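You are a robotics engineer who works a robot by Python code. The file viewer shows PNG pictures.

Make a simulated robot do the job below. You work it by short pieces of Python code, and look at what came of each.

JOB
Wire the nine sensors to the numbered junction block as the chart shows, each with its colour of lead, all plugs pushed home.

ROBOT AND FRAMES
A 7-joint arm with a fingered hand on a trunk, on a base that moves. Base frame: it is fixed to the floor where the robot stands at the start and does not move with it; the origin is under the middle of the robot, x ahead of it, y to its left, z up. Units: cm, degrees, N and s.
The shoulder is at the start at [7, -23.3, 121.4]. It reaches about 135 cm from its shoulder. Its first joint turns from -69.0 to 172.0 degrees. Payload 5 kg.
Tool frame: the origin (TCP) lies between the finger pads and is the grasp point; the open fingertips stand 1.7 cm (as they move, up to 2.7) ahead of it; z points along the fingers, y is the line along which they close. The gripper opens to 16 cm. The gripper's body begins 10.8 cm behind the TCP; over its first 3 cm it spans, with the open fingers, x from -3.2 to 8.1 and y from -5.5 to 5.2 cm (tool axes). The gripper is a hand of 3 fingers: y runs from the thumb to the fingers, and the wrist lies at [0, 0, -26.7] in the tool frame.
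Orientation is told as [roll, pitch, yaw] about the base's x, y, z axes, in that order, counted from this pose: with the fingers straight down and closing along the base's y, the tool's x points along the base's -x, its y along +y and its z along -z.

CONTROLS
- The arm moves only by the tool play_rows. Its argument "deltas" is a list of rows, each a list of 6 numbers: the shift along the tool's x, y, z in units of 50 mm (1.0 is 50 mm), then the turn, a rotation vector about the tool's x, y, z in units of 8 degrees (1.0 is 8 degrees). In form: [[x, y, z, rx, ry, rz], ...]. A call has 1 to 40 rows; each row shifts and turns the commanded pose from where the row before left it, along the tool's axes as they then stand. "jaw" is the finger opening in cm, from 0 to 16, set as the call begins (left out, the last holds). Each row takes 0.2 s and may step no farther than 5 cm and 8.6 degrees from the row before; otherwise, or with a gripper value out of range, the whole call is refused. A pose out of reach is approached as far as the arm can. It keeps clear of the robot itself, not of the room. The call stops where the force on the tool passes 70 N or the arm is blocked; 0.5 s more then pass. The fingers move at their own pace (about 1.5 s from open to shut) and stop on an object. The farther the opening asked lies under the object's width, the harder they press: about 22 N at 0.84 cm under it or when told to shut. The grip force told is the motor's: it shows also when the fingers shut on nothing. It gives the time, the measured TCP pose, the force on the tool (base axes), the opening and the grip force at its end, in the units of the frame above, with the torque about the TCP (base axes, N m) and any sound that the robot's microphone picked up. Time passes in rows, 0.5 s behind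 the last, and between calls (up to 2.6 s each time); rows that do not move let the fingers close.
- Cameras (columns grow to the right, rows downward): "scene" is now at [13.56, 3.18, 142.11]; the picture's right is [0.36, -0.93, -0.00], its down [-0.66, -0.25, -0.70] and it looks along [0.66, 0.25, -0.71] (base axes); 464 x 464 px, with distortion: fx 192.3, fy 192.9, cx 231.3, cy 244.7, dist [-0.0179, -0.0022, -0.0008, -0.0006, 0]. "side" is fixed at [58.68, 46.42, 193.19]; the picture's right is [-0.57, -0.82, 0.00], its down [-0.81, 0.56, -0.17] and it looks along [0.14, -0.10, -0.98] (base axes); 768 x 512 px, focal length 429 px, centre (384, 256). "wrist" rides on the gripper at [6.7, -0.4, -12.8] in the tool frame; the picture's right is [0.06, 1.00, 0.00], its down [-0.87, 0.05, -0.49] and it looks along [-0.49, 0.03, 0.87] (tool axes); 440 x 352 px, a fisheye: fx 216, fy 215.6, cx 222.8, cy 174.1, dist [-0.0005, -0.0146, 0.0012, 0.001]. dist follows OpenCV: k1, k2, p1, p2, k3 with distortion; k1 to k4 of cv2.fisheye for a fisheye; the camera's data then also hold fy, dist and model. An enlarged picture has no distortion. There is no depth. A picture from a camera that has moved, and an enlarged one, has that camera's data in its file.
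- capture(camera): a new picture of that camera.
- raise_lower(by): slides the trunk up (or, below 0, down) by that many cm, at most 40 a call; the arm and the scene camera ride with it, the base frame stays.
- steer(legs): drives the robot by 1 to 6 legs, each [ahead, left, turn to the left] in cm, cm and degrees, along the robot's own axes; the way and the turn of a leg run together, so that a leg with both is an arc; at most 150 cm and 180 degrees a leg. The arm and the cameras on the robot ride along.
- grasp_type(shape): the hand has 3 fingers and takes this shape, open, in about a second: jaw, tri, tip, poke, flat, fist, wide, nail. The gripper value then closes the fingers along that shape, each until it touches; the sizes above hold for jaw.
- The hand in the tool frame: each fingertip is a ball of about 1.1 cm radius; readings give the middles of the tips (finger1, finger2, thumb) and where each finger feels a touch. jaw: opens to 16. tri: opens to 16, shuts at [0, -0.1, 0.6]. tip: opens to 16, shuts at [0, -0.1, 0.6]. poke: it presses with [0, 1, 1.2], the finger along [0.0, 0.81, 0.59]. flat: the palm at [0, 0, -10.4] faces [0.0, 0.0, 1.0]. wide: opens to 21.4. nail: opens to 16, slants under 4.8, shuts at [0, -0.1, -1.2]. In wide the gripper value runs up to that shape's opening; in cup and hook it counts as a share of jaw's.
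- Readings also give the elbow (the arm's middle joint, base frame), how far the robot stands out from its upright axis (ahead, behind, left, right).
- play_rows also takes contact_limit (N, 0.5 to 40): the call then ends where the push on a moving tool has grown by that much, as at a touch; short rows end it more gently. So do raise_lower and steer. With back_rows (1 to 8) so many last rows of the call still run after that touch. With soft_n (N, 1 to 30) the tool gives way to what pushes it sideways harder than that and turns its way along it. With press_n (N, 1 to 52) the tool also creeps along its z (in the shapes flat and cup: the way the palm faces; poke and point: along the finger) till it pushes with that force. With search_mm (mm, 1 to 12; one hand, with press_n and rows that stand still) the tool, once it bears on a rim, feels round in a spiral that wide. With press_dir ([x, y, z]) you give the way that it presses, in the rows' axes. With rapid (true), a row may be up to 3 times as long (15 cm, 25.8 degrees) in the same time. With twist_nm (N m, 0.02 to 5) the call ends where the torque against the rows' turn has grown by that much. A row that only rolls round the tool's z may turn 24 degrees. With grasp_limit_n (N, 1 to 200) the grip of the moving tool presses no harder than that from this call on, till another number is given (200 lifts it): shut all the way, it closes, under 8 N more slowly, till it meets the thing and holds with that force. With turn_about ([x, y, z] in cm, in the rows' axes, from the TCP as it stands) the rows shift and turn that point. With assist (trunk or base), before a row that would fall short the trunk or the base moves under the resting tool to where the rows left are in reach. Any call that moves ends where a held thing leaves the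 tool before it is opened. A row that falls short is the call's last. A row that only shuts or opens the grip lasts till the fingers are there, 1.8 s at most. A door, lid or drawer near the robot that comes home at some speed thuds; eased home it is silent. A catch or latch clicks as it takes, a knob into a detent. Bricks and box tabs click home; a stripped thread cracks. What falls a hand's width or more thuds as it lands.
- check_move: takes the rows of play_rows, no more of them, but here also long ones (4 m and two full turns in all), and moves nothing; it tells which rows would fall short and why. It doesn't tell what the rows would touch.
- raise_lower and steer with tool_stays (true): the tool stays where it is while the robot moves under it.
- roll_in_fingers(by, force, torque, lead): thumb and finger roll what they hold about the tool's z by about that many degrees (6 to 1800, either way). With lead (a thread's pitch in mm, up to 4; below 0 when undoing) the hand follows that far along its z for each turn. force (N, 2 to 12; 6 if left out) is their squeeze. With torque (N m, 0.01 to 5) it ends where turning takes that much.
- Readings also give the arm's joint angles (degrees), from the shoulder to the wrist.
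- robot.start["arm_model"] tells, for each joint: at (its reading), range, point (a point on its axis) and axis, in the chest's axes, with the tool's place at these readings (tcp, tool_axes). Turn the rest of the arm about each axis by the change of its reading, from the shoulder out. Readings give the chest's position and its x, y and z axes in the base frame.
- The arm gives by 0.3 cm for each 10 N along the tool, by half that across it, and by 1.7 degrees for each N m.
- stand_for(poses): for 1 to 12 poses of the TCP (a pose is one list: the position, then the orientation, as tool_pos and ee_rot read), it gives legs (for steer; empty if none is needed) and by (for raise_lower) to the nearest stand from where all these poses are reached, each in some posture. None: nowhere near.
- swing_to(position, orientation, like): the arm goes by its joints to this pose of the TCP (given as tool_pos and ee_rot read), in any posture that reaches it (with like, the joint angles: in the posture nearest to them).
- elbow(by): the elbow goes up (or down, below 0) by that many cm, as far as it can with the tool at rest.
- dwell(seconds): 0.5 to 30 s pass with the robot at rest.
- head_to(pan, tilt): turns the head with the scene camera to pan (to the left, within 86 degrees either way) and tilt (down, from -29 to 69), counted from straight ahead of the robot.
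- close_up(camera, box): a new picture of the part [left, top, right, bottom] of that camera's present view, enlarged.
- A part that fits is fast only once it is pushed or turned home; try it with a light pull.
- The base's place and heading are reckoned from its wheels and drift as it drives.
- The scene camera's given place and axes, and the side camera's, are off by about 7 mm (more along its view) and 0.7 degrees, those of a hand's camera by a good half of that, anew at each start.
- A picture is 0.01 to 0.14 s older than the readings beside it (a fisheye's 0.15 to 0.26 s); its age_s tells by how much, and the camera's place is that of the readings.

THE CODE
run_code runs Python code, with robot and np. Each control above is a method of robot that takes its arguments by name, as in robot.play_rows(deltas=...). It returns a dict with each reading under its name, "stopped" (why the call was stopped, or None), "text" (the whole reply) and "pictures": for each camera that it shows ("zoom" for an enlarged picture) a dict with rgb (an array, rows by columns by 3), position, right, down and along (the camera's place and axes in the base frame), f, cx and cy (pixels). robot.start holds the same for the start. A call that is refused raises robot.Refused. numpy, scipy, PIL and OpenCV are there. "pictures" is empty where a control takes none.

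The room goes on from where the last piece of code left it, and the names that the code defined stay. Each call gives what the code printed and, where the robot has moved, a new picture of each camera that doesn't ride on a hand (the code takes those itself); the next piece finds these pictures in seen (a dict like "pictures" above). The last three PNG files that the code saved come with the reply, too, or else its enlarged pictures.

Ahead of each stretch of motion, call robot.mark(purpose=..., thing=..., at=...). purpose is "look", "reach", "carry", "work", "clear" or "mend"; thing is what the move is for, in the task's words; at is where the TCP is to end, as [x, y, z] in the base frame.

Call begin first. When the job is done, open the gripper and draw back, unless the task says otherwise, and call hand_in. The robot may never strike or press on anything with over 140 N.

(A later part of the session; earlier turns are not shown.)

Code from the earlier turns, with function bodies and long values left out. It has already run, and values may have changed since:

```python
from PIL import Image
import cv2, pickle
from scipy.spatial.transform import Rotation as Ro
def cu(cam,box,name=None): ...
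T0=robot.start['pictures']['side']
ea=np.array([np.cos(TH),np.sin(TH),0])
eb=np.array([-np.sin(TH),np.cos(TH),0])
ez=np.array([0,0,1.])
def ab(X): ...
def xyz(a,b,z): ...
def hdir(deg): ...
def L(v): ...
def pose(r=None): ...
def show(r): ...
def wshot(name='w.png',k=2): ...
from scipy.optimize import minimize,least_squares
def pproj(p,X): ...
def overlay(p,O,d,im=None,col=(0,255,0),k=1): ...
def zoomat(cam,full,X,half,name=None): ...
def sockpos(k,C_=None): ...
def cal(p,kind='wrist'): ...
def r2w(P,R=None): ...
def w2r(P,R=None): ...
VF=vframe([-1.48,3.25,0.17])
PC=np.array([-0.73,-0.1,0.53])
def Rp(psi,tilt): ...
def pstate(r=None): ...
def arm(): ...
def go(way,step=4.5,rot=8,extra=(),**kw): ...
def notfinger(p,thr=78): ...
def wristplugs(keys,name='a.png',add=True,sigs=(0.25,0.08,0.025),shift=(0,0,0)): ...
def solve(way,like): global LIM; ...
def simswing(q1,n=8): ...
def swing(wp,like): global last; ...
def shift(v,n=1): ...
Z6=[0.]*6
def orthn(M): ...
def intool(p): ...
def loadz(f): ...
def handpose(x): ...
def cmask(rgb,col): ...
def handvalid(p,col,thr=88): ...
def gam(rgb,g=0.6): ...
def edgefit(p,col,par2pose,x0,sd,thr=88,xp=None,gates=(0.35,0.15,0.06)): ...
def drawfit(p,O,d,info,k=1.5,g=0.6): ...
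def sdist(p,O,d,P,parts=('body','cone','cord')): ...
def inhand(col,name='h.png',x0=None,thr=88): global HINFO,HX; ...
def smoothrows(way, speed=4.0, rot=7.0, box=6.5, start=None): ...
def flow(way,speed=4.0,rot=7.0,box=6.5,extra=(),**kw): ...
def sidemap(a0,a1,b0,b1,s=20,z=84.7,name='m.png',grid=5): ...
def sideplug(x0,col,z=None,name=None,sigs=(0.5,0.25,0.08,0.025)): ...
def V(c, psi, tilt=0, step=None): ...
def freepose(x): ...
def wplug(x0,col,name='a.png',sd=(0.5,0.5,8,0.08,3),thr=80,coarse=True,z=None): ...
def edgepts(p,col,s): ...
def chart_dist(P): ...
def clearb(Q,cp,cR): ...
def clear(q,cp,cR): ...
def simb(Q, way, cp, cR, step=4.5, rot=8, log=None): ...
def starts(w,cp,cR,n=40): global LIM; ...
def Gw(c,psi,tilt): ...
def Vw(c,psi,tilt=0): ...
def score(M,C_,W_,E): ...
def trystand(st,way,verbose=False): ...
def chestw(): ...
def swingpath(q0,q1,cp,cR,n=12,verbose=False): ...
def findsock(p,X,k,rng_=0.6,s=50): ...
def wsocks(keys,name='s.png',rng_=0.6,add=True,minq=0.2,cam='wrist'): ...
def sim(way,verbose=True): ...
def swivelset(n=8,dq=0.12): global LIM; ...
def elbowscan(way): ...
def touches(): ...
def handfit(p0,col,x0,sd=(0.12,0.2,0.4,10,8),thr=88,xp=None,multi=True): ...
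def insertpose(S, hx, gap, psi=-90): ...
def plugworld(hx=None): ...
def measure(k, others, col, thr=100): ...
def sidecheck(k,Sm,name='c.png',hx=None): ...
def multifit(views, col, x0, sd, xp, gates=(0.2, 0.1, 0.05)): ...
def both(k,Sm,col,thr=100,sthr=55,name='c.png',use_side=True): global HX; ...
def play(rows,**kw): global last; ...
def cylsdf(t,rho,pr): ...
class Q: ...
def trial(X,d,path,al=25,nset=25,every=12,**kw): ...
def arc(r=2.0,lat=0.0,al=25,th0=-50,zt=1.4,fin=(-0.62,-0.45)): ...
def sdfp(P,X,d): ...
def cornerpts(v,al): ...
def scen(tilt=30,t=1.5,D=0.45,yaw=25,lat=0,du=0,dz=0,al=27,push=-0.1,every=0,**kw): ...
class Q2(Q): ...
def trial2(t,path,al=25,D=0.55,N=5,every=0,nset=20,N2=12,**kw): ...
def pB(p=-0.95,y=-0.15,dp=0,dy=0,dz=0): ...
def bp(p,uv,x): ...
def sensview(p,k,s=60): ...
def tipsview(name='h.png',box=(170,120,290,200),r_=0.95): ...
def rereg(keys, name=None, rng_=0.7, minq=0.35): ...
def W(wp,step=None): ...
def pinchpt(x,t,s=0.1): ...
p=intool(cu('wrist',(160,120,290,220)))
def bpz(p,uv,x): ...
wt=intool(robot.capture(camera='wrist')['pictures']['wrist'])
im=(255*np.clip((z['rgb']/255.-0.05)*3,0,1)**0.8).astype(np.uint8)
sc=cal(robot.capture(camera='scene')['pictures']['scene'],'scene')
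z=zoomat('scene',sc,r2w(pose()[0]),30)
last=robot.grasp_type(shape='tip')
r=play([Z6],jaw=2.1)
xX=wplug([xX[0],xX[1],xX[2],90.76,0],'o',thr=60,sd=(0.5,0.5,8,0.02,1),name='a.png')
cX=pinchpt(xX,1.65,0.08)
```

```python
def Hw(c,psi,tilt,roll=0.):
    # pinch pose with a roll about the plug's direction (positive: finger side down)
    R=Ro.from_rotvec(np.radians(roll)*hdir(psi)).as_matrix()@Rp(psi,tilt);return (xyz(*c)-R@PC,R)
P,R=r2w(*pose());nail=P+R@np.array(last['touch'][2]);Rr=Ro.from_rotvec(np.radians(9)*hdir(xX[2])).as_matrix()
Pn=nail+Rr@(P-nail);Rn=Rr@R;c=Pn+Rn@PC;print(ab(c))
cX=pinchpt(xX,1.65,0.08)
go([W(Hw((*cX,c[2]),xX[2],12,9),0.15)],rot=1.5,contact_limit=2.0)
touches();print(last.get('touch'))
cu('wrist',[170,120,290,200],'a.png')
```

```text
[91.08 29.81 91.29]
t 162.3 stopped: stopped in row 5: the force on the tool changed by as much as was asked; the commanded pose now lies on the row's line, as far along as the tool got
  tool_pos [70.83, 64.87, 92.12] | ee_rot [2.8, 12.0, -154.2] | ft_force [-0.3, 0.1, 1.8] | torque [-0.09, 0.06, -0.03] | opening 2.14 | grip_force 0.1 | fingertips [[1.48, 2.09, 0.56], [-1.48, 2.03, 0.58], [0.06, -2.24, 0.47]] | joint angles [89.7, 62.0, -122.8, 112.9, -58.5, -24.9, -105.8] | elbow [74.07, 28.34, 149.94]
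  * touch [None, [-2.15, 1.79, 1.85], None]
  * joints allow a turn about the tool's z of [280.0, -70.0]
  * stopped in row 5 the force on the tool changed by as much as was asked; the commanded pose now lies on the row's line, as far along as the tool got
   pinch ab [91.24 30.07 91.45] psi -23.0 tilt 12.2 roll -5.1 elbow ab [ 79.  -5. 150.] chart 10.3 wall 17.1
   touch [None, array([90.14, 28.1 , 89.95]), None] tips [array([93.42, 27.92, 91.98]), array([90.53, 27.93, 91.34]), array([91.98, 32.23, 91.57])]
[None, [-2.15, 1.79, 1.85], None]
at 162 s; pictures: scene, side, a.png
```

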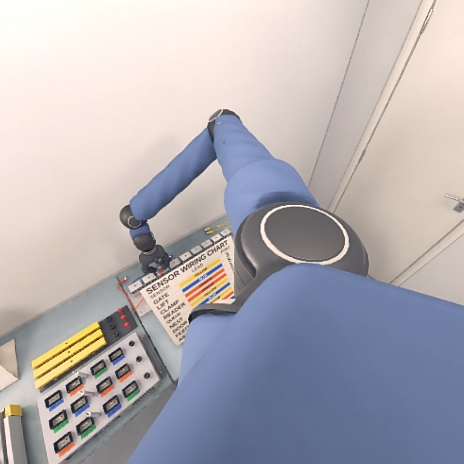

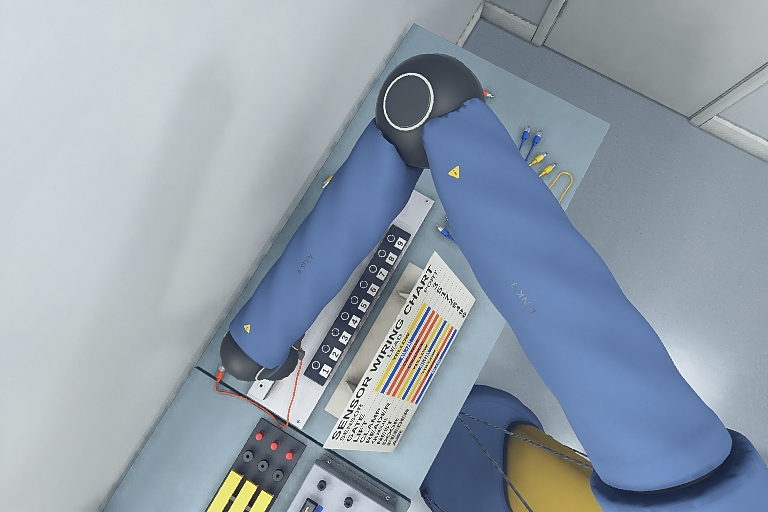

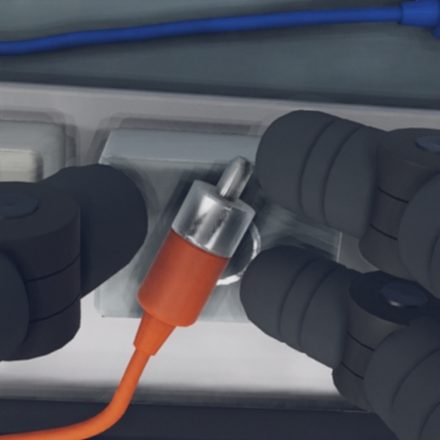

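```python
r=play([Z6],jaw=0,grasp_limit_n=5);show(r);touches()
r=play(shift([0,0,0.5],2));show(r);touches();print(pstate())
HXP=np.array([-0.6,0.15,1.7,12.,0.]);HX=HXP.copy()
inhand('o','h.png',thr=60)
```

```text
t 163.6 stopped: None
  tool_pos [70.93, 64.72, 92.26] | ee_rot [2.3, 12.3, -154.3] | ft_force [-0.8, -0.4, 3.4] | torque [-0.08, 0.0, -0.01] | opening 0.37 | grip_force 5.0 | fingertips [[1.51, 1.34, 0.65], [-1.46, 1.33, 0.58], [-0.02, -1.22, 0.57]] | joint angles [89.7, 62.5, -122.8, 113.2, -57.9, -25.2, -106.2] | elbow [73.88, 27.64, 150.08]
  * mean force [-0.1, -0.46, 2.28]
  * touch [[0.9, 1.02, 1.88], [-1.58, 0.9, 1.33], [-0.55, -0.49, 0.97]]
  * joints allow a turn about the tool's z of [280.0, -70.0]
   touch [array([93.16, 28.76, 90.66]), array([90.62, 28.86, 90.66]), array([91.54, 30.28, 91.18])] tips [array([93.49, 28.49, 92.  ]), array([90.58, 28.46, 91.43]), array([91.96, 31.03, 91.65])]
t 164.4 stopped: None
  tool_pos [70.93, 64.77, 92.51] | ee_rot [2.0, 12.3, -154.5] | ft_force [-0.4, -0.4, 0.4] | torque [0.01, 0.02, 0.02] | opening 0.31 | grip_force 5.5 | fingertips [[1.48, 1.15, 0.54], [-1.46, 1.33, 0.58], [-0.02, -1.22, 0.57]] | joint angles [89.9, 62.8, -122.7, 113.6, -58.1, -25.3, -106.1] | elbow [73.71, 27.53, 150.07]
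  * touch [[0.93, 0.95, 1.79], [-1.16, 0.58, 0.93], [-0.53, -0.46, 0.92]]
  * joints allow a turn about the tool's z of [280.0, -70.0]
   touch [array([93.19, 28.88, 90.99]), array([90.96, 29.25, 91.37]), array([91.57, 30.3 , 91.48])] tips [array([93.46, 28.73, 92.34]), array([90.59, 28.51, 91.68]), array([91.99, 31.08, 91.91])]
pinch ab [91.29 29.95 91.83] psi -23.1 tilt 12.1 roll -5.9
in hand [-0.78  0.29  1.35 15.81  1.45] n 247 rms 0.020 sd [0.14 0.05 0.03 1.54 0.58] tip [0.93 0.97 1.9 ]
at 164 s; pictures: scene, side, h.png
```

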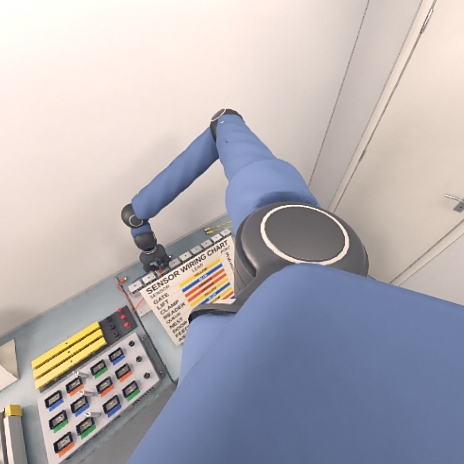

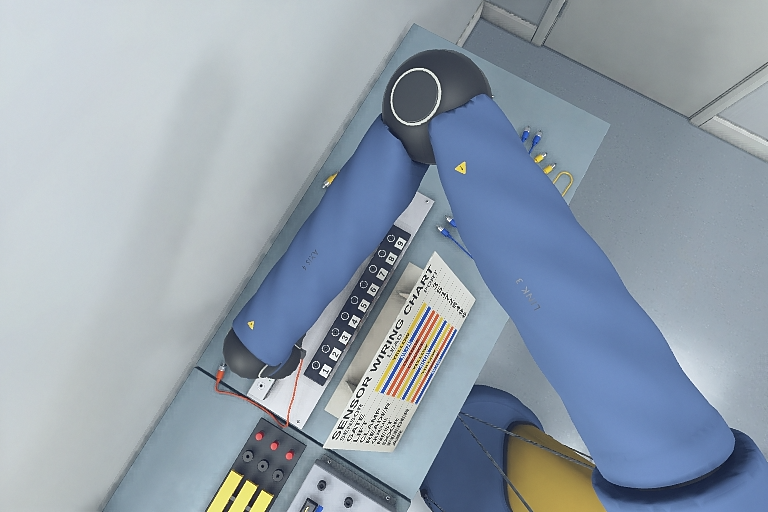

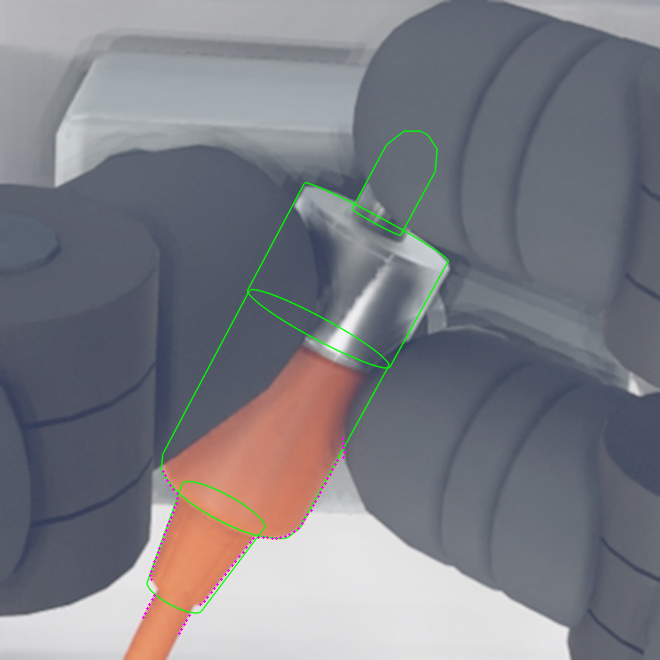

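```python
AE=sockpos('CLAMP');aE=ab(AE)[0]+2.0;bE=29.4;zE=89.95
def EP(x,z,lam=8,roll=0): return Hw((aE+x,bE,zE+z),0,-lam,roll)
robot.mark(purpose='work',thing='orange lead: swing the plug upright on the edge of CLAMP',at=L(W(EP(1.1,-0.8))[0]))
flow([W(Hw((91.6,29.9,92.3),-20,9,4),1.0),W(EP(1.7,2.1),1.0),W(EP(1.8,0.8),0.5),W(EP(1.87,0.0),0.35)],rot=6,box=2)
touches();print(last.get('touch'));HXP=np.array([-0.6,0.2,1.5,40.,0.]);inhand('o','a.png',x0=HXP,thr=60)
```

```text
rows 13
t 167.3 stopped: None
  tool_pos [74.54, 66.24, 90.53] | ee_rot [-0.9, -8.5, -130.6] | ft_force [0.6, 0.6, 0.5] | torque [-0.01, 0.01, 0.01] | opening 0.19 | grip_force 3.0 | fingertips [[1.46, 1.14, 0.46], [-1.45, 1.15, 0.56], [0.07, -0.9, 0.38]] | joint angles [89.1, 55.6, -122.8, 93.6, -62.3, 3.3, -139.5] | elbow [74.07, 34.62, 150.22]
  * touch [None, [-1.47, 0.33, 0.88], [-1.04, -0.6, 0.62]]
  * joints allow a turn about the tool's z of [320.0, -40.0]
   pinch ab [95.01 29.46 90.12] psi -0.2 tilt -8.1 roll 0.0 elbow ab [ 82.   1. 150.] chart 21.1 wall 5.1
   touch [None, array([94.47, 28.75, 89.87]), array([94.51, 29.78, 90.08])] tips [array([97.5 , 29.24, 89.84]), array([94.88, 28.03, 90.17]), array([95.42, 30.53, 90.16])]
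[None, [-1.47, 0.33, 0.88], [-1.04, -0.6, 0.62]]
in hand [-0.77  0.41  1.48 29.22  7.58] n 142 rms 0.030 sd [0.18 0.05 0.01 1.43 0.6 ] tip [0.54 1.17 2.38]
at 167 s; pictures: scene, side, a.png
```

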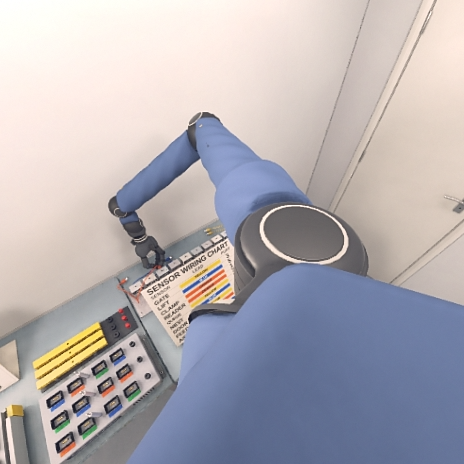

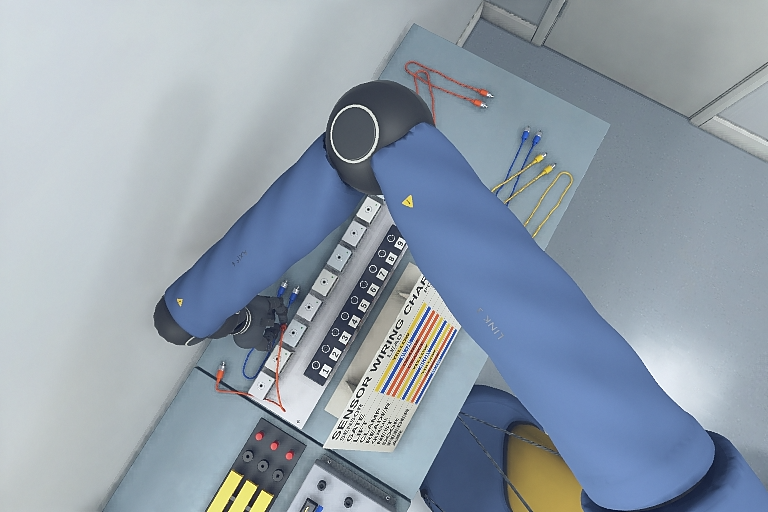

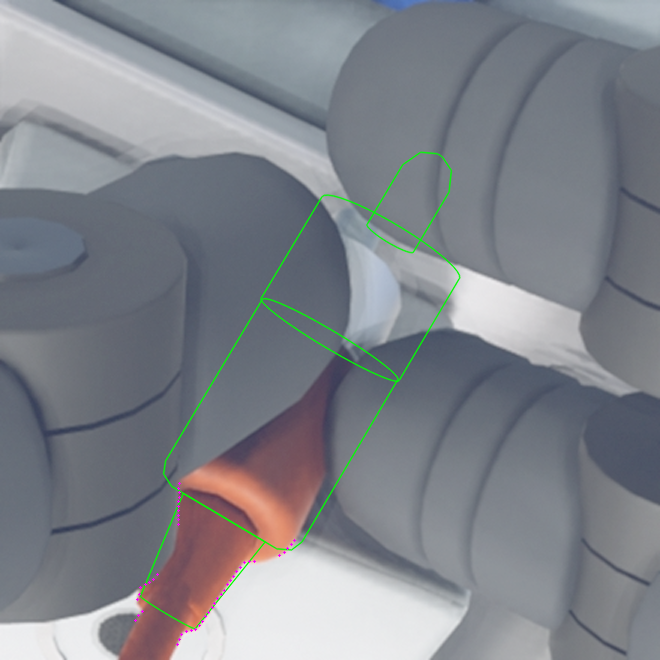

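```python
HXP=np.array([-1.0,0.1,1.7,64.,8.]);inhand('o','a.png',x0=HXP,thr=60)
tip,dw=plugworld();print(ab(tip),ab(dw))
sd_=cal(T0,'side');z=cal(zoomat('side',sd_,tip,42),'side');O=tip+0.9*dw;Image.fromarray(cv2.resize(overlay(z,O,dw),None,fx=1.5,fy=1.5)).save('b.png')
sc=cal(robot.capture(camera='scene')['pictures']['scene'],'scene');z=zoomat('scene',sc,tip,22);Image.fromarray(z['rgb']).resize((800,800),Image.BICUBIC).save('c.png')
```

```text
in hand [-3.24  1.05  1.67 37.03 10.54] n 165 rms 0.032 sd [0.19 0.07 0.26 4.49 1.19] tip [-1.22  1.13  4.71]
[94.49 27.94 86.04] [-0.69  0.18  0.7 ]
at 168 s; pictures: a.png, b.png, c.png
```

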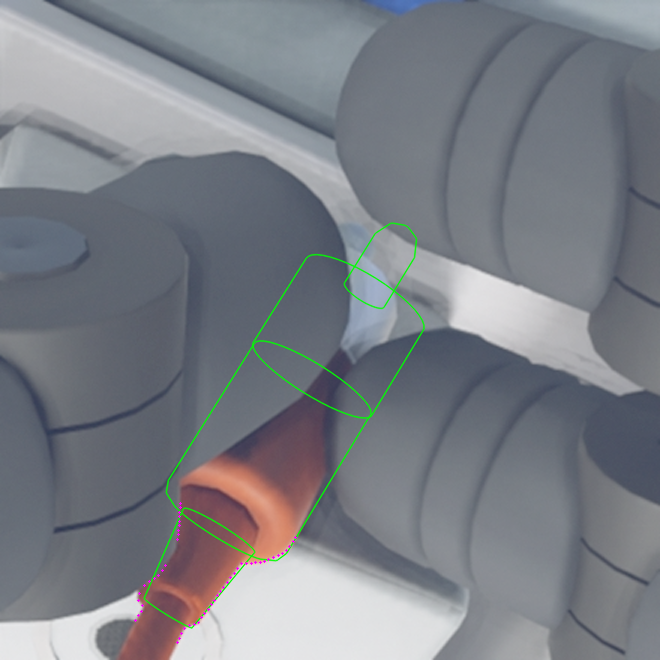

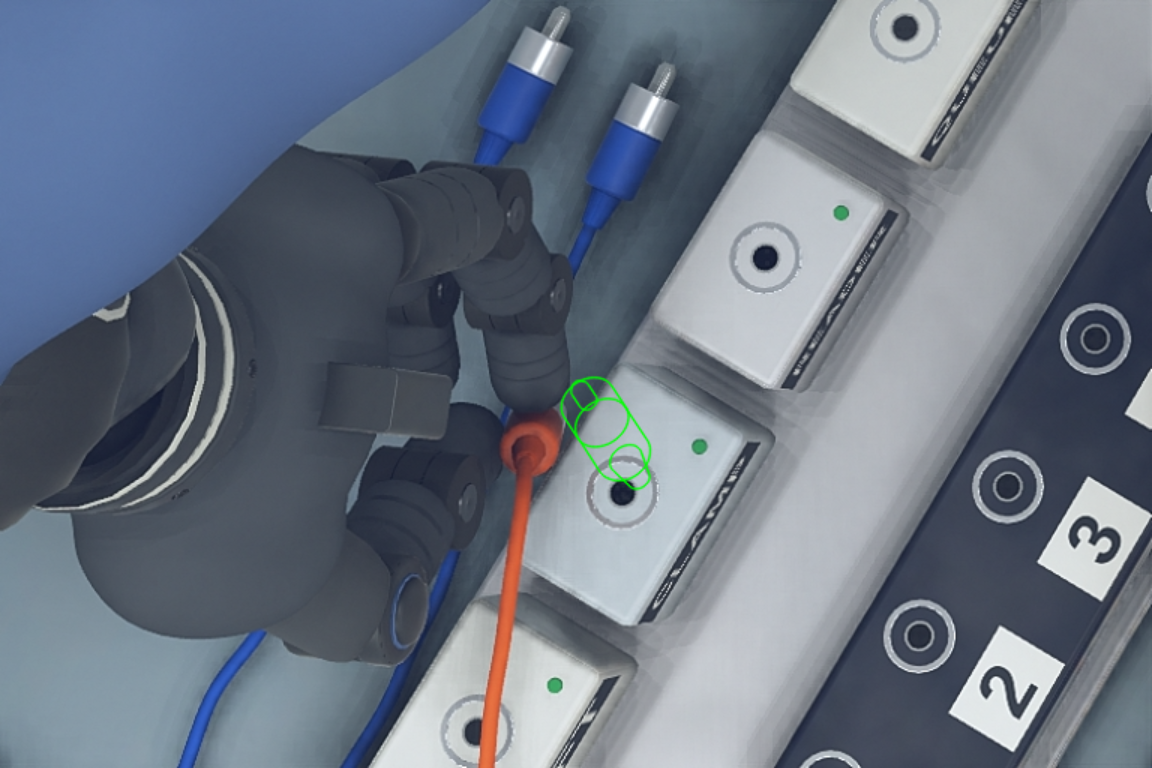

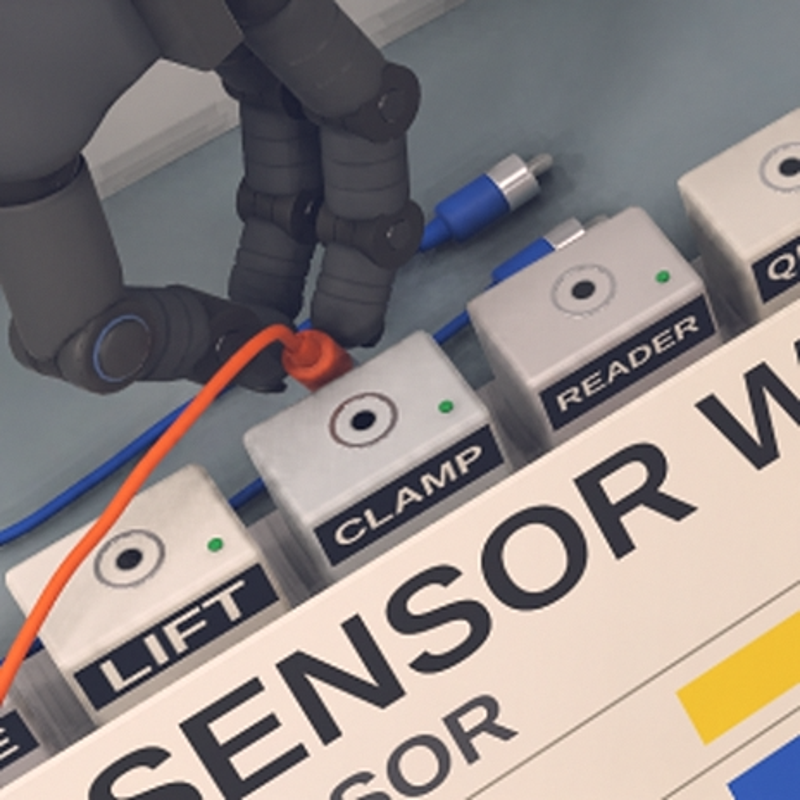

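```python
def EP(x,z,db=0,lam=8,roll=0): return Hw((aE+x,bE+db,zE+z),0,-lam,roll)
def contactfit():
    T=np.array(last['fingertips']);tc=last.get('touch')
    if not tc or tc[1] is None or tc[2] is None: print('no two contacts',tc);return
    nf=np.array(tc[1])-T[1];nt=np.array(tc[2])-T[2];lf,lt=np.linalg.norm(nf),np.linalg.norm(nt);nf/=lf;nt/=lt;d=np.cross(nt,nf);d/=np.linalg.norm(d)
    c=(np.array(tc[1])+0.73*nf+np.array(tc[2])+0.73*nt)/2;m=(T[1]+T[2])/2
    print('   contacts: r %.2f %.2f delta %.0f centre'%(lf,lt,90-np.degrees(np.arccos(nf@nt))/2),c,'off',VF.T@(c-m),'dir',d,'tipdist %.2f'%np.linalg.norm(T[1]-T[2]))
go([W(EP(1.45,-0.25,0.25),0.15)],contact_limit=10)
touches();contactfit();cu('wrist',[188,128,264,204],'a.png')
```

```text
t 169.2 stopped: None
  tool_pos [74.21, 66.27, 90.1] | ee_rot [-0.8, -8.4, -130.1] | ft_force [4.4, 0.3, 0.9] | torque [-0.04, -0.03, 0.05] | opening 0.05 | grip_force 5.4 | fingertips [[1.56, 0.75, 0.52], [-1.49, 1.36, 0.53], [0.02, -0.7, 0.31]] | joint angles [88.9, 55.5, -122.8, 93.9, -62.1, 2.9, -139.6] | elbow [74.28, 34.85, 150.07]
  * touch [None, [-1.49, 0.42, 0.7], [-0.83, -0.4, 0.54]]
  * joints allow a turn about the tool's z of [320.0, -40.0]
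   pinch ab [94.73 29.62 89.68] psi 0.4 tilt -8.0 roll 0.1 elbow ab [ 82.   1. 150.] chart 20.9 wall 5.3
   touch [None, array([94.24, 28.82, 89.62]), array([94.51, 29.85, 89.69])] tips [array([97.14, 29.81, 89.35]), array([94.66, 27.98, 89.77]), array([95.18, 30.49, 89.8 ])]
   contacts: r 0.96 0.93 delta 37 centre [-1.49 -0.23  0.78] off [-0.92 -0.18  0.36] dir [0.31 0.17 0.93] tipdist 2.56
at 169 s; pictures: scene, side, a.png
```

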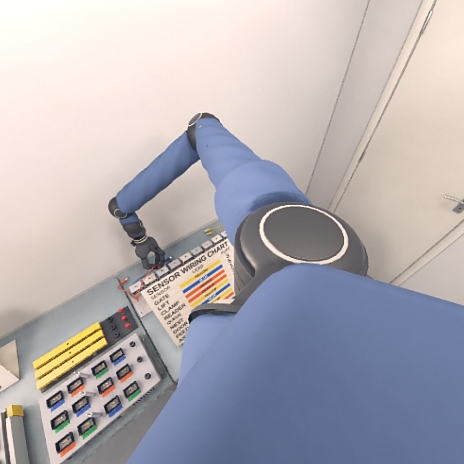

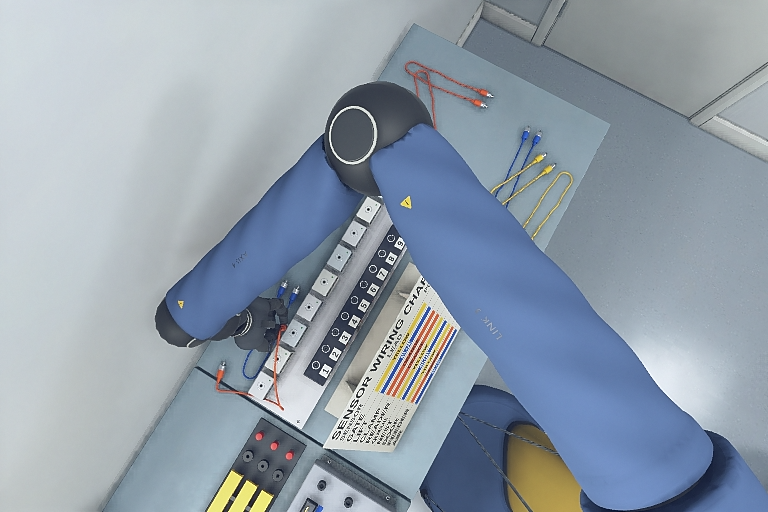

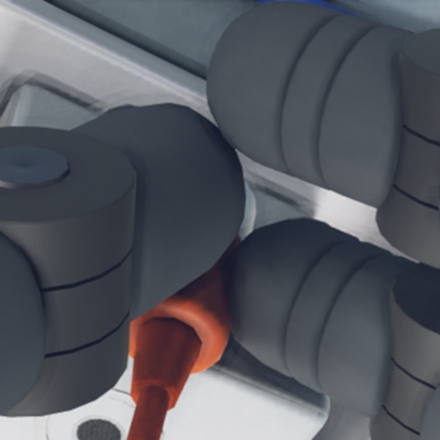

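```python
def tdir(v): return [float(x) for x in pose()[1].T@(w2r(np.zeros(3),np.eye(3))[1]@np.array(v,float))]
r=play(shift(0.5*eb,5),press_n=8,press_dir=tdir(-ea),grasp_limit_n=3);show(r);print(pstate());touches();contactfit();cu('wrist',[188,128,264,204],'a.png')
```

```text
t 170.6 stopped: None
  tool_pos [73.83, 66.72, 90.17] | ee_rot [-0.8, -8.3, -130.0] | ft_force [6.8, 0.9, 0.4] | torque [0.0, -0.05, 0.06] | opening 0.05 | grip_force 3.2 | fingertips [[1.67, 0.85, 0.49], [-1.5, 1.48, 0.73], [0.02, -0.7, 0.31]] | joint angles [88.7, 55.2, -122.7, 94.1, -62.1, 2.7, -139.2] | elbow [74.36, 34.82, 150.08]
  * touch [None, [-1.56, 0.7, 0.7], [-0.91, -0.23, 0.6]]
  * joints allow a turn about the tool's z of [320.0, -40.0]
pinch ab [94.57 30.19 89.75] psi 0.5 tilt -7.9 roll 0.0
   touch [None, array([94.15, 29.1 , 89.69]), array([94.35, 30.22, 89.71])] tips [array([97.13, 30.34, 89.43]), array([94.53, 28.42, 89.64]), array([95.02, 31.06, 89.87])]
   contacts: r 0.78 1.08 delta 34 centre [-1.58  0.03  0.73] off [-0.91  0.03  0.21] dir [ 0.27 -0.06  0.96] tipdist 2.69
at 171 s; pictures: scene, side, a.png
```

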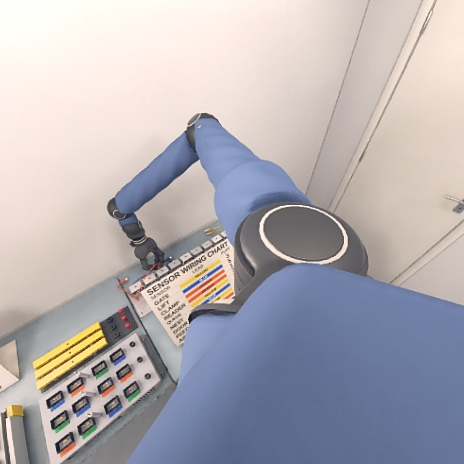

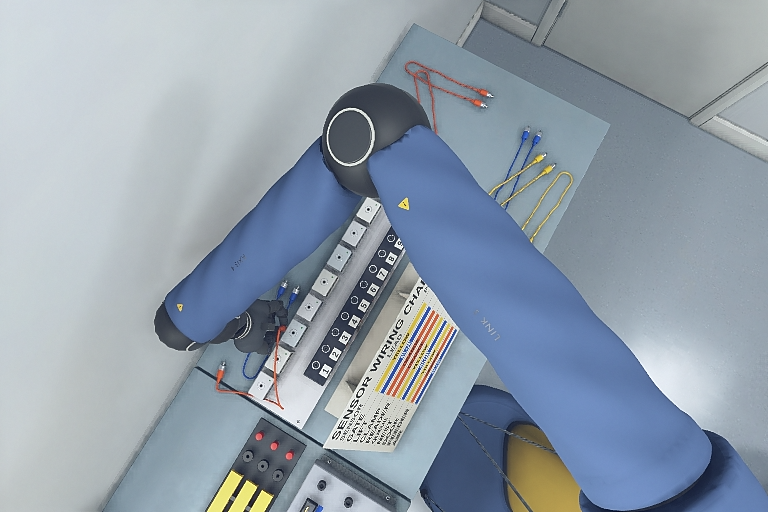

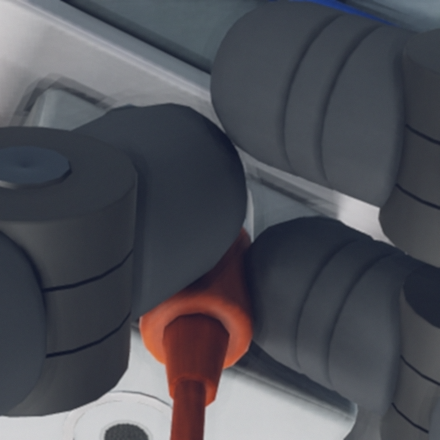

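```python
r=play(shift(0.3*eb,4),jaw=0.4,press_n=8,press_dir=tdir(-ea));show(r);print(pstate());touches();contactfit();cu('wrist',[188,128,264,204],'a.png')
```

```text
t 171.9 stopped: None
  tool_pos [73.67, 66.91, 90.07] | ee_rot [-0.9, -8.4, -130.1] | ft_force [0.2, 1.2, -0.9] | torque [0.0, 0.01, 0.01] | opening 0.51 | grip_force 0.0 | fingertips [[1.57, 1.14, 0.61], [-1.5, 1.28, 0.54], [0.05, -1.55, 0.56]] | joint angles [88.6, 55.0, -122.6, 94.1, -62.1, 2.8, -138.9] | elbow [74.1, 34.86, 149.94]
  * touch [None, [-1.39, 0.52, 0.81], [-0.75, -0.86, 0.39]]
  * joints allow a turn about the tool's z of [320.0, -40.0]
pinch ab [94.51 30.43 89.65] psi 0.3 tilt -8.0 roll -0.0
   touch [None, array([94.14, 29.58, 89.46]), array([94.19, 31.12, 89.81])] tips [array([97.08, 30.26, 89.22]), array([94.4 , 28.85, 89.74]), array([94.59, 32.07, 89.53])]
   contacts: r 0.81 1.07 delta 20 centre [-1.29 -0.28  0.66] off [-0.58  0.11  0.11] dir [0.1  0.35 0.93] tipdist 3.23
at 172 s; pictures: scene, side, a.png
```

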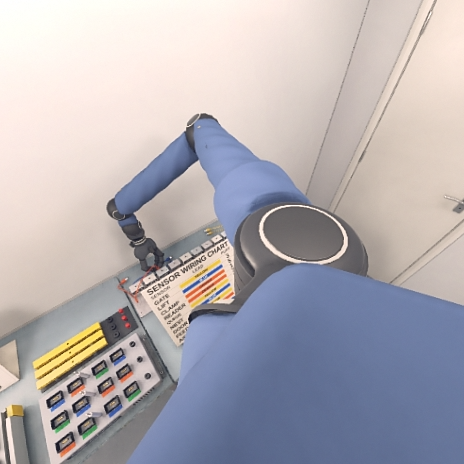

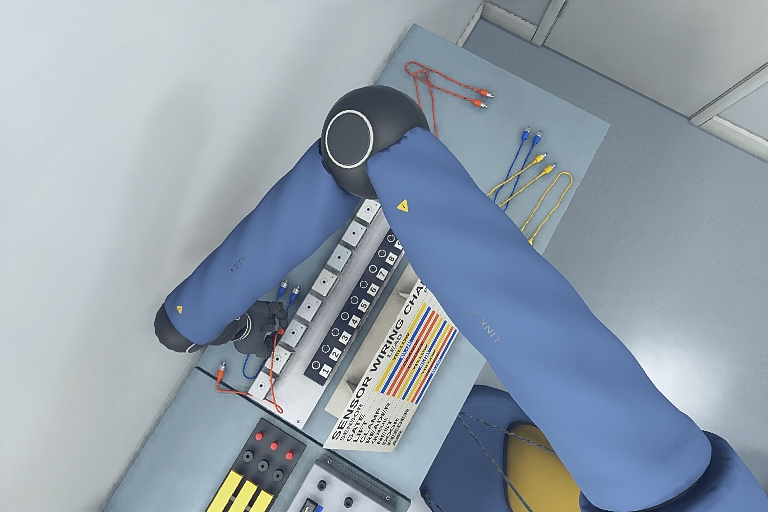

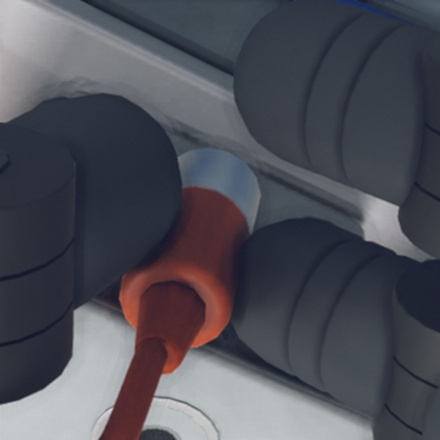

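```python
r=play(shift(-0.45*ea,4),contact_limit=4);show(r);print(pstate());touches();contactfit()
r=play([Z6],jaw=0,grasp_limit_n=5);show(r);print(pstate());touches();contactfit()
HXP=np.array([-0.35,0.1,1.8,80.,0.]);inhand('o','a.png',x0=HXP,thr=80)
```

```text
t 173.3 stopped: stopped in row 4: the force on the tool changed by as much as was asked; the commanded pose now lies on the row's line, as far along as the tool got
  tool_pos [73.54, 66.82, 90.06] | ee_rot [-0.9, -8.4, -130.1] | ft_force [1.9, 2.1, -1.1] | torque [-0.02, 0.01, 0.02] | opening 0.36 | grip_force 0.0 | fingertips [[1.57, 1.14, 0.61], [-1.5, 1.45, 0.72], [-0.07, -1.36, 0.5]] | joint angles [88.6, 55.1, -122.5, 94.4, -62.2, 2.6, -138.8] | elbow [74.3, 35.29, 150.15]
  * touch [None, [-1.38, 0.56, 0.87], [-0.72, -0.75, 0.5]]
  * joints allow a turn about the tool's z of [320.0, -40.0]
  * stopped in row 4 the force on the tool changed by as much as was asked; the commanded pose now lies on the row's line, as far along as the tool got
pinch ab [94.35 30.4  89.64] psi 0.3 tilt -8.0 roll -0.0
   touch [None, array([94.  , 29.51, 89.39]), array([94.09, 31.  , 89.68])] tips [array([96.92, 30.24, 89.21]), array([94.29, 28.66, 89.54]), array([94.41, 31.82, 89.6 ])]
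   contacts: r 0.91 0.89 delta 20 centre [-1.27 -0.2   0.75] off [-0.54 -0.02  0.14] dir [0.18 0.19 0.97] tipdist 3.16
t 174.0 stopped: None
  tool_pos [73.54, 66.82, 90.05] | ee_rot [-0.9, -8.4, -130.1] | ft_force [2.1, 0.7, 0.1] | torque [-0.01, -0.02, -0.01] | opening 0.23 | grip_force 5.1 | fingertips [[1.45, 0.75, 0.57], [-1.5, 1.45, 0.72], [-0.07, -1.36, 0.5]] | joint angles [88.6, 55.0, -122.5, 94.3, -62.2, 2.7, -138.8] | elbow [74.3, 35.29, 150.15]
  * mean force [1.7, 1.41, 0.32]
  * touch [None, [-1.38, 0.61, 0.78], [-0.75, -0.74, 0.56]]
  * joints allow a turn about the tool's z of [320.0, -40.0]
pinch ab [94.35 30.4  89.63] psi 0.3 tilt -8.0 roll -0.0
   touch [None, array([94.03, 29.47, 89.47]), array([94.06, 30.97, 89.62])] tips [array([96.66, 30.54, 89.26]), array([94.29, 28.66, 89.53]), array([94.41, 31.82, 89.59])]
   contacts: r 0.85 0.92 delta 20 centre [-1.28 -0.18  0.72] off [-0.55  0.01  0.11] dir [0.17 0.09 0.98] tipdist 3.16
in hand [-0.4   0.2   2.15 82.07  5.4 ] n 170 rms 0.011 sd [0.06 0.02 0.08 0.75 0.36] tip [-0.85  0.22  3.62]
at 174 s; pictures: scene, side, a.png
```

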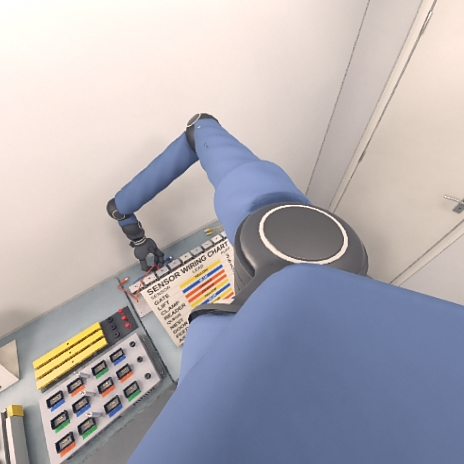

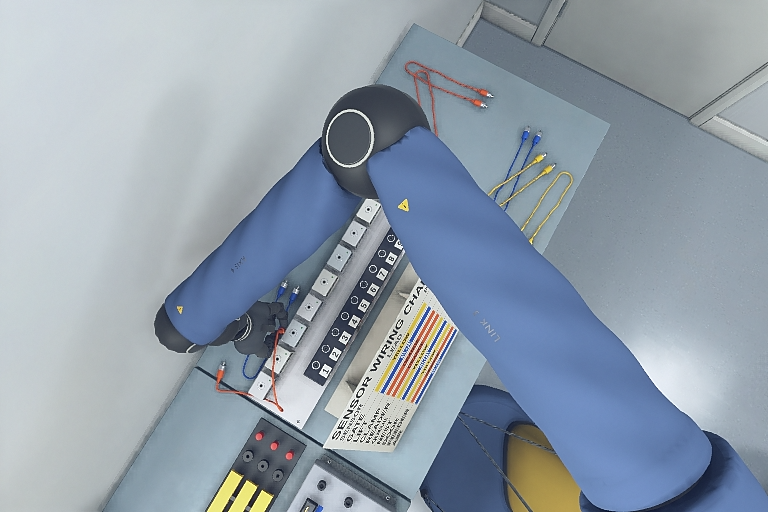

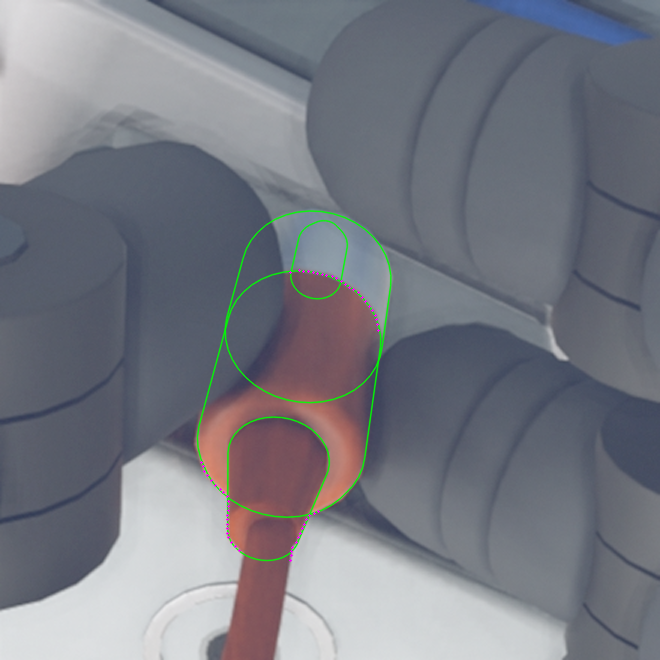

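```python
S=sockpos('CLAMP').copy();S[2]=89.97
hp=insertpose(S,HX,0.9,psi=0);P,R=r2w(*pose())
robot.mark(purpose='carry',thing='orange plug to the CLAMP socket',at=L(W(insertpose(S,HX,-0.9,psi=0))[0]))
flow([W((P+0.35*ea+0.5*ez,R),0.7),W((P+0.35*ea+4.5*ez,R),1.6),W(hp,1.2)],rot=4,box=2)
touches();contactfit();HXP=HX.copy()
Sm=measure('CLAMP',['GATE','LIFT','READER','QUEUE','P1','P2','P3'],'o',thr=80)
both('CLAMP',Sm,'o',thr=80)
```

```text
rows 9
t 176.3 stopped: None
  tool_pos [71.29, 64.63, 94.36] | ee_rot [-5.7, -6.2, -130.7] | ft_force [-0.4, -0.1, 0.7] | torque [-0.01, 0.02, 0.01] | opening 0.28 | grip_force 5.1 | fingertips [[1.51, 0.69, 0.52], [-1.5, 1.45, 0.72], [-0.04, -1.23, 0.45]] | joint angles [90.9, 62.2, -120.2, 102.1, -61.9, 2.4, -138.3] | elbow [73.9, 28.04, 151.66]
  * touch [None, [-1.43, 0.64, 0.75], [-0.74, -0.68, 0.53]]
  * joints allow a turn about the tool's z of [310.0, -40.0]
   pinch ab [91.38 29.41 93.92] psi -0.9 tilt -8.1 roll -5.3 elbow ab [ 79.  -5. 152.] chart 16.9 wall 8.7
   touch [None, array([91.02, 28.46, 93.71]), array([91.14, 29.94, 93.98])] tips [array([93.73, 29.62, 93.61]), array([91.29, 27.69, 93.67]), array([91.56, 30.72, 94.04])]
   contacts: r 0.81 0.89 delta 24 centre [-1.34 -0.16  0.69] off [-0.63 -0.    0.1 ] dir [0.15 0.05 0.99] tipdist 3.06
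   CLAMP off [0.25 0.33] q 0.14
   GATE off [ 0.14 -0.18] q 0.31
   LIFT off [ 0.13 -0.15] q 0.57
   READER off [ 0.27 -0.49] q 0.04
   QUEUE off [-0.   -0.55] q 0.08
   P1 off [-0.47 -0.32] q 0.03
   P2 off [ 0.13 -0.13] q 0.44
   P3 off [ 0.12 -0.15] q 0.78
in hand [-0.42  0.23  2.09 79.75  3.91] n 57 rms 0.006 sd [0.1  0.04 0.13 1.62 0.74] tip [-0.74  0.22  3.55]
socket shift [-0.02 -0.15 -0.02] rot [-0.   -0.02  0.04] sd [0.02 0.02 0.03] px 0.4
tip - socket [-0.07  0.12  0.9 ] lean of plug (deg, a/b) [-2.23 -1.33]
wrist only [-0.52  0.27  2.23 79.99  3.93] tip [-0.84  0.22  3.72]
both       [-0.49  0.28  2.19 80.54  4.64] tip [-0.87  0.25  3.67] sd [0.01 0.01 0.01 0.3  0.26] [93, 91]
tip - socket [-0.18  0.04  0.8 ] lean [-1.43 -0.62]
at 176 s; pictures: scene, side, s.png, h.png, c.png
```

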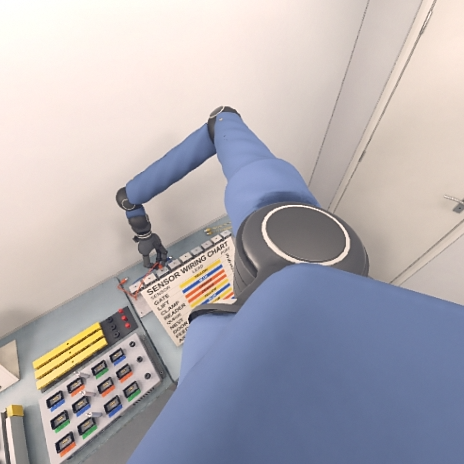

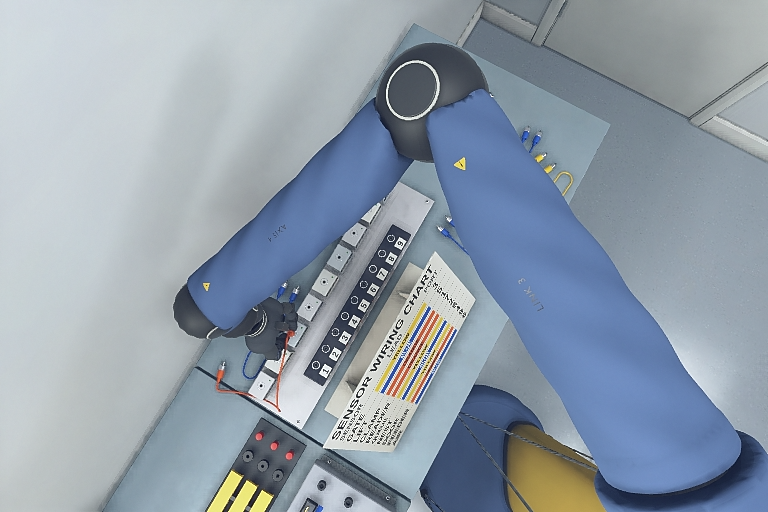

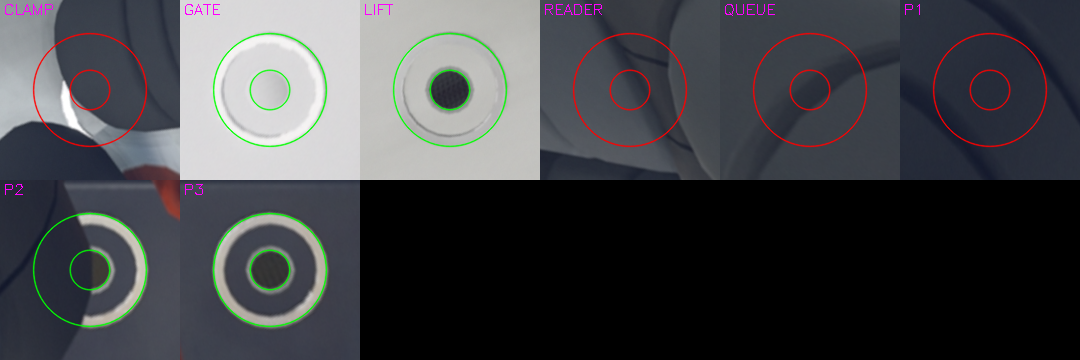

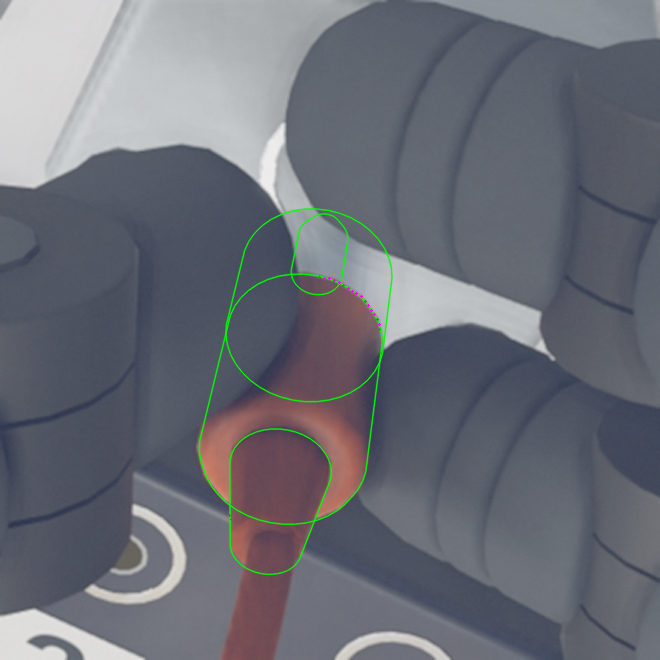

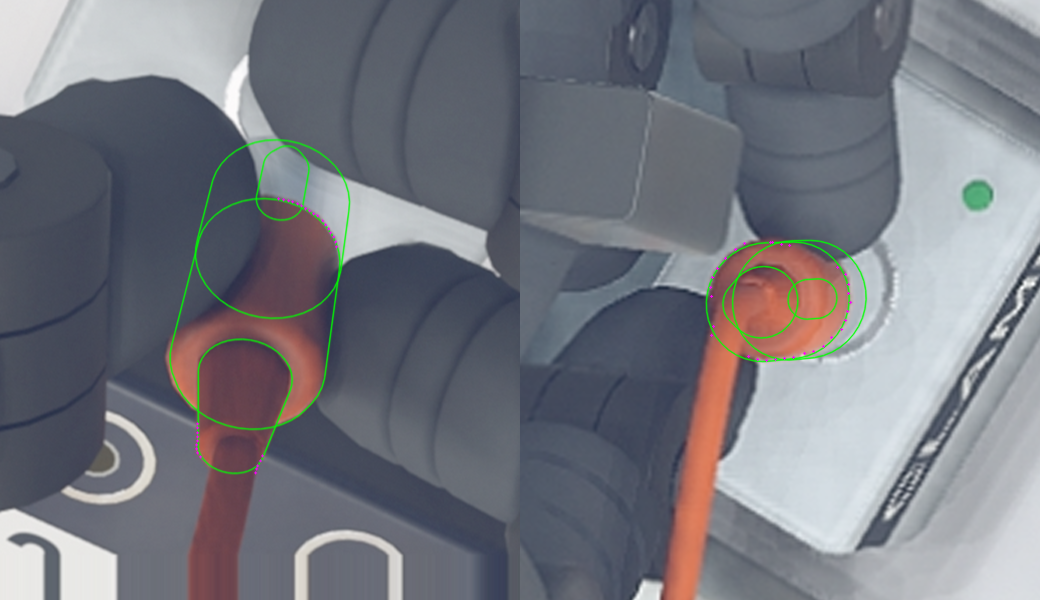

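```python
go([W(insertpose(Sm,HX,0.35,psi=0),0.25),W(insertpose(Sm,HX,0.25,psi=0),0.1),W(insertpose(Sm,HX,-0.9,psi=0),0.12)],contact_limit=2.0)
touches();contactfit();tip,dw=plugworld();print('tip-socket (old fit)',ab(tip-Sm))
both('CLAMP',Sm,'o',thr=70)
```

```text
t 179.0 stopped: stopped in row 11: the force on the tool changed by as much as was asked; the commanded pose now lies on the row's line, as far along as the tool got
  tool_pos [71.5, 64.85, 93.21] | ee_rot [-5.6, -7.5, -130.6] | ft_force [0.2, 0.2, -0.6] | torque [-0.01, -0.03, -0.01] | opening 0.29 | grip_force 4.3 | fingertips [[1.51, 0.69, 0.52], [-1.5, 1.45, 0.72], [0.04, -1.33, 0.41]] | joint angles [90.0, 61.0, -120.2, 100.1, -62.1, 3.6, -138.8] | elbow [74.26, 29.38, 151.12]
  * touch [None, [-1.42, 0.6, 0.7], [-0.74, -0.69, 0.51]]
  * joints allow a turn about the tool's z of [310.0, -30.0]
  * stopped in row 11 the force on the tool changed by as much as was asked; the commanded pose now lies on the row's line, as far along as the tool got
   pinch ab [91.66 29.52 92.79] psi -0.9 tilt -9.2 roll -4.6 elbow ab [ 80.  -4. 151.] chart 17.7 wall 7.8
   touch [None, array([91.29, 28.6 , 92.65]), array([91.42, 30.05, 92.87])] tips [array([94.  , 29.72, 92.43]), array([91.56, 27.8 , 92.56]), array([91.88, 30.95, 92.93])]
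   contacts: r 0.85 1.01 delta 23 centre [-1.33 -0.18  0.63] off [-0.64  0.03  0.07] dir [ 0.12 -0.01  0.99] tipdist 3.19
tip-socket (old fit) [ 0.03  0.11 -0.32]
wrist only [-0.5   0.25  2.18 82.24  3.93] tip [-0.93  0.15  3.66]
both       [-0.44  0.26  2.1  83.44  6.13] tip [-1.    0.25  3.57] sd [0.01 0.01 0.01 0.47 0.34] [57, 56]
tip - socket [-0.07  0.05 -0.21] lean [2.62 1.46]
at 179 s; pictures: scene, side, c.png
```

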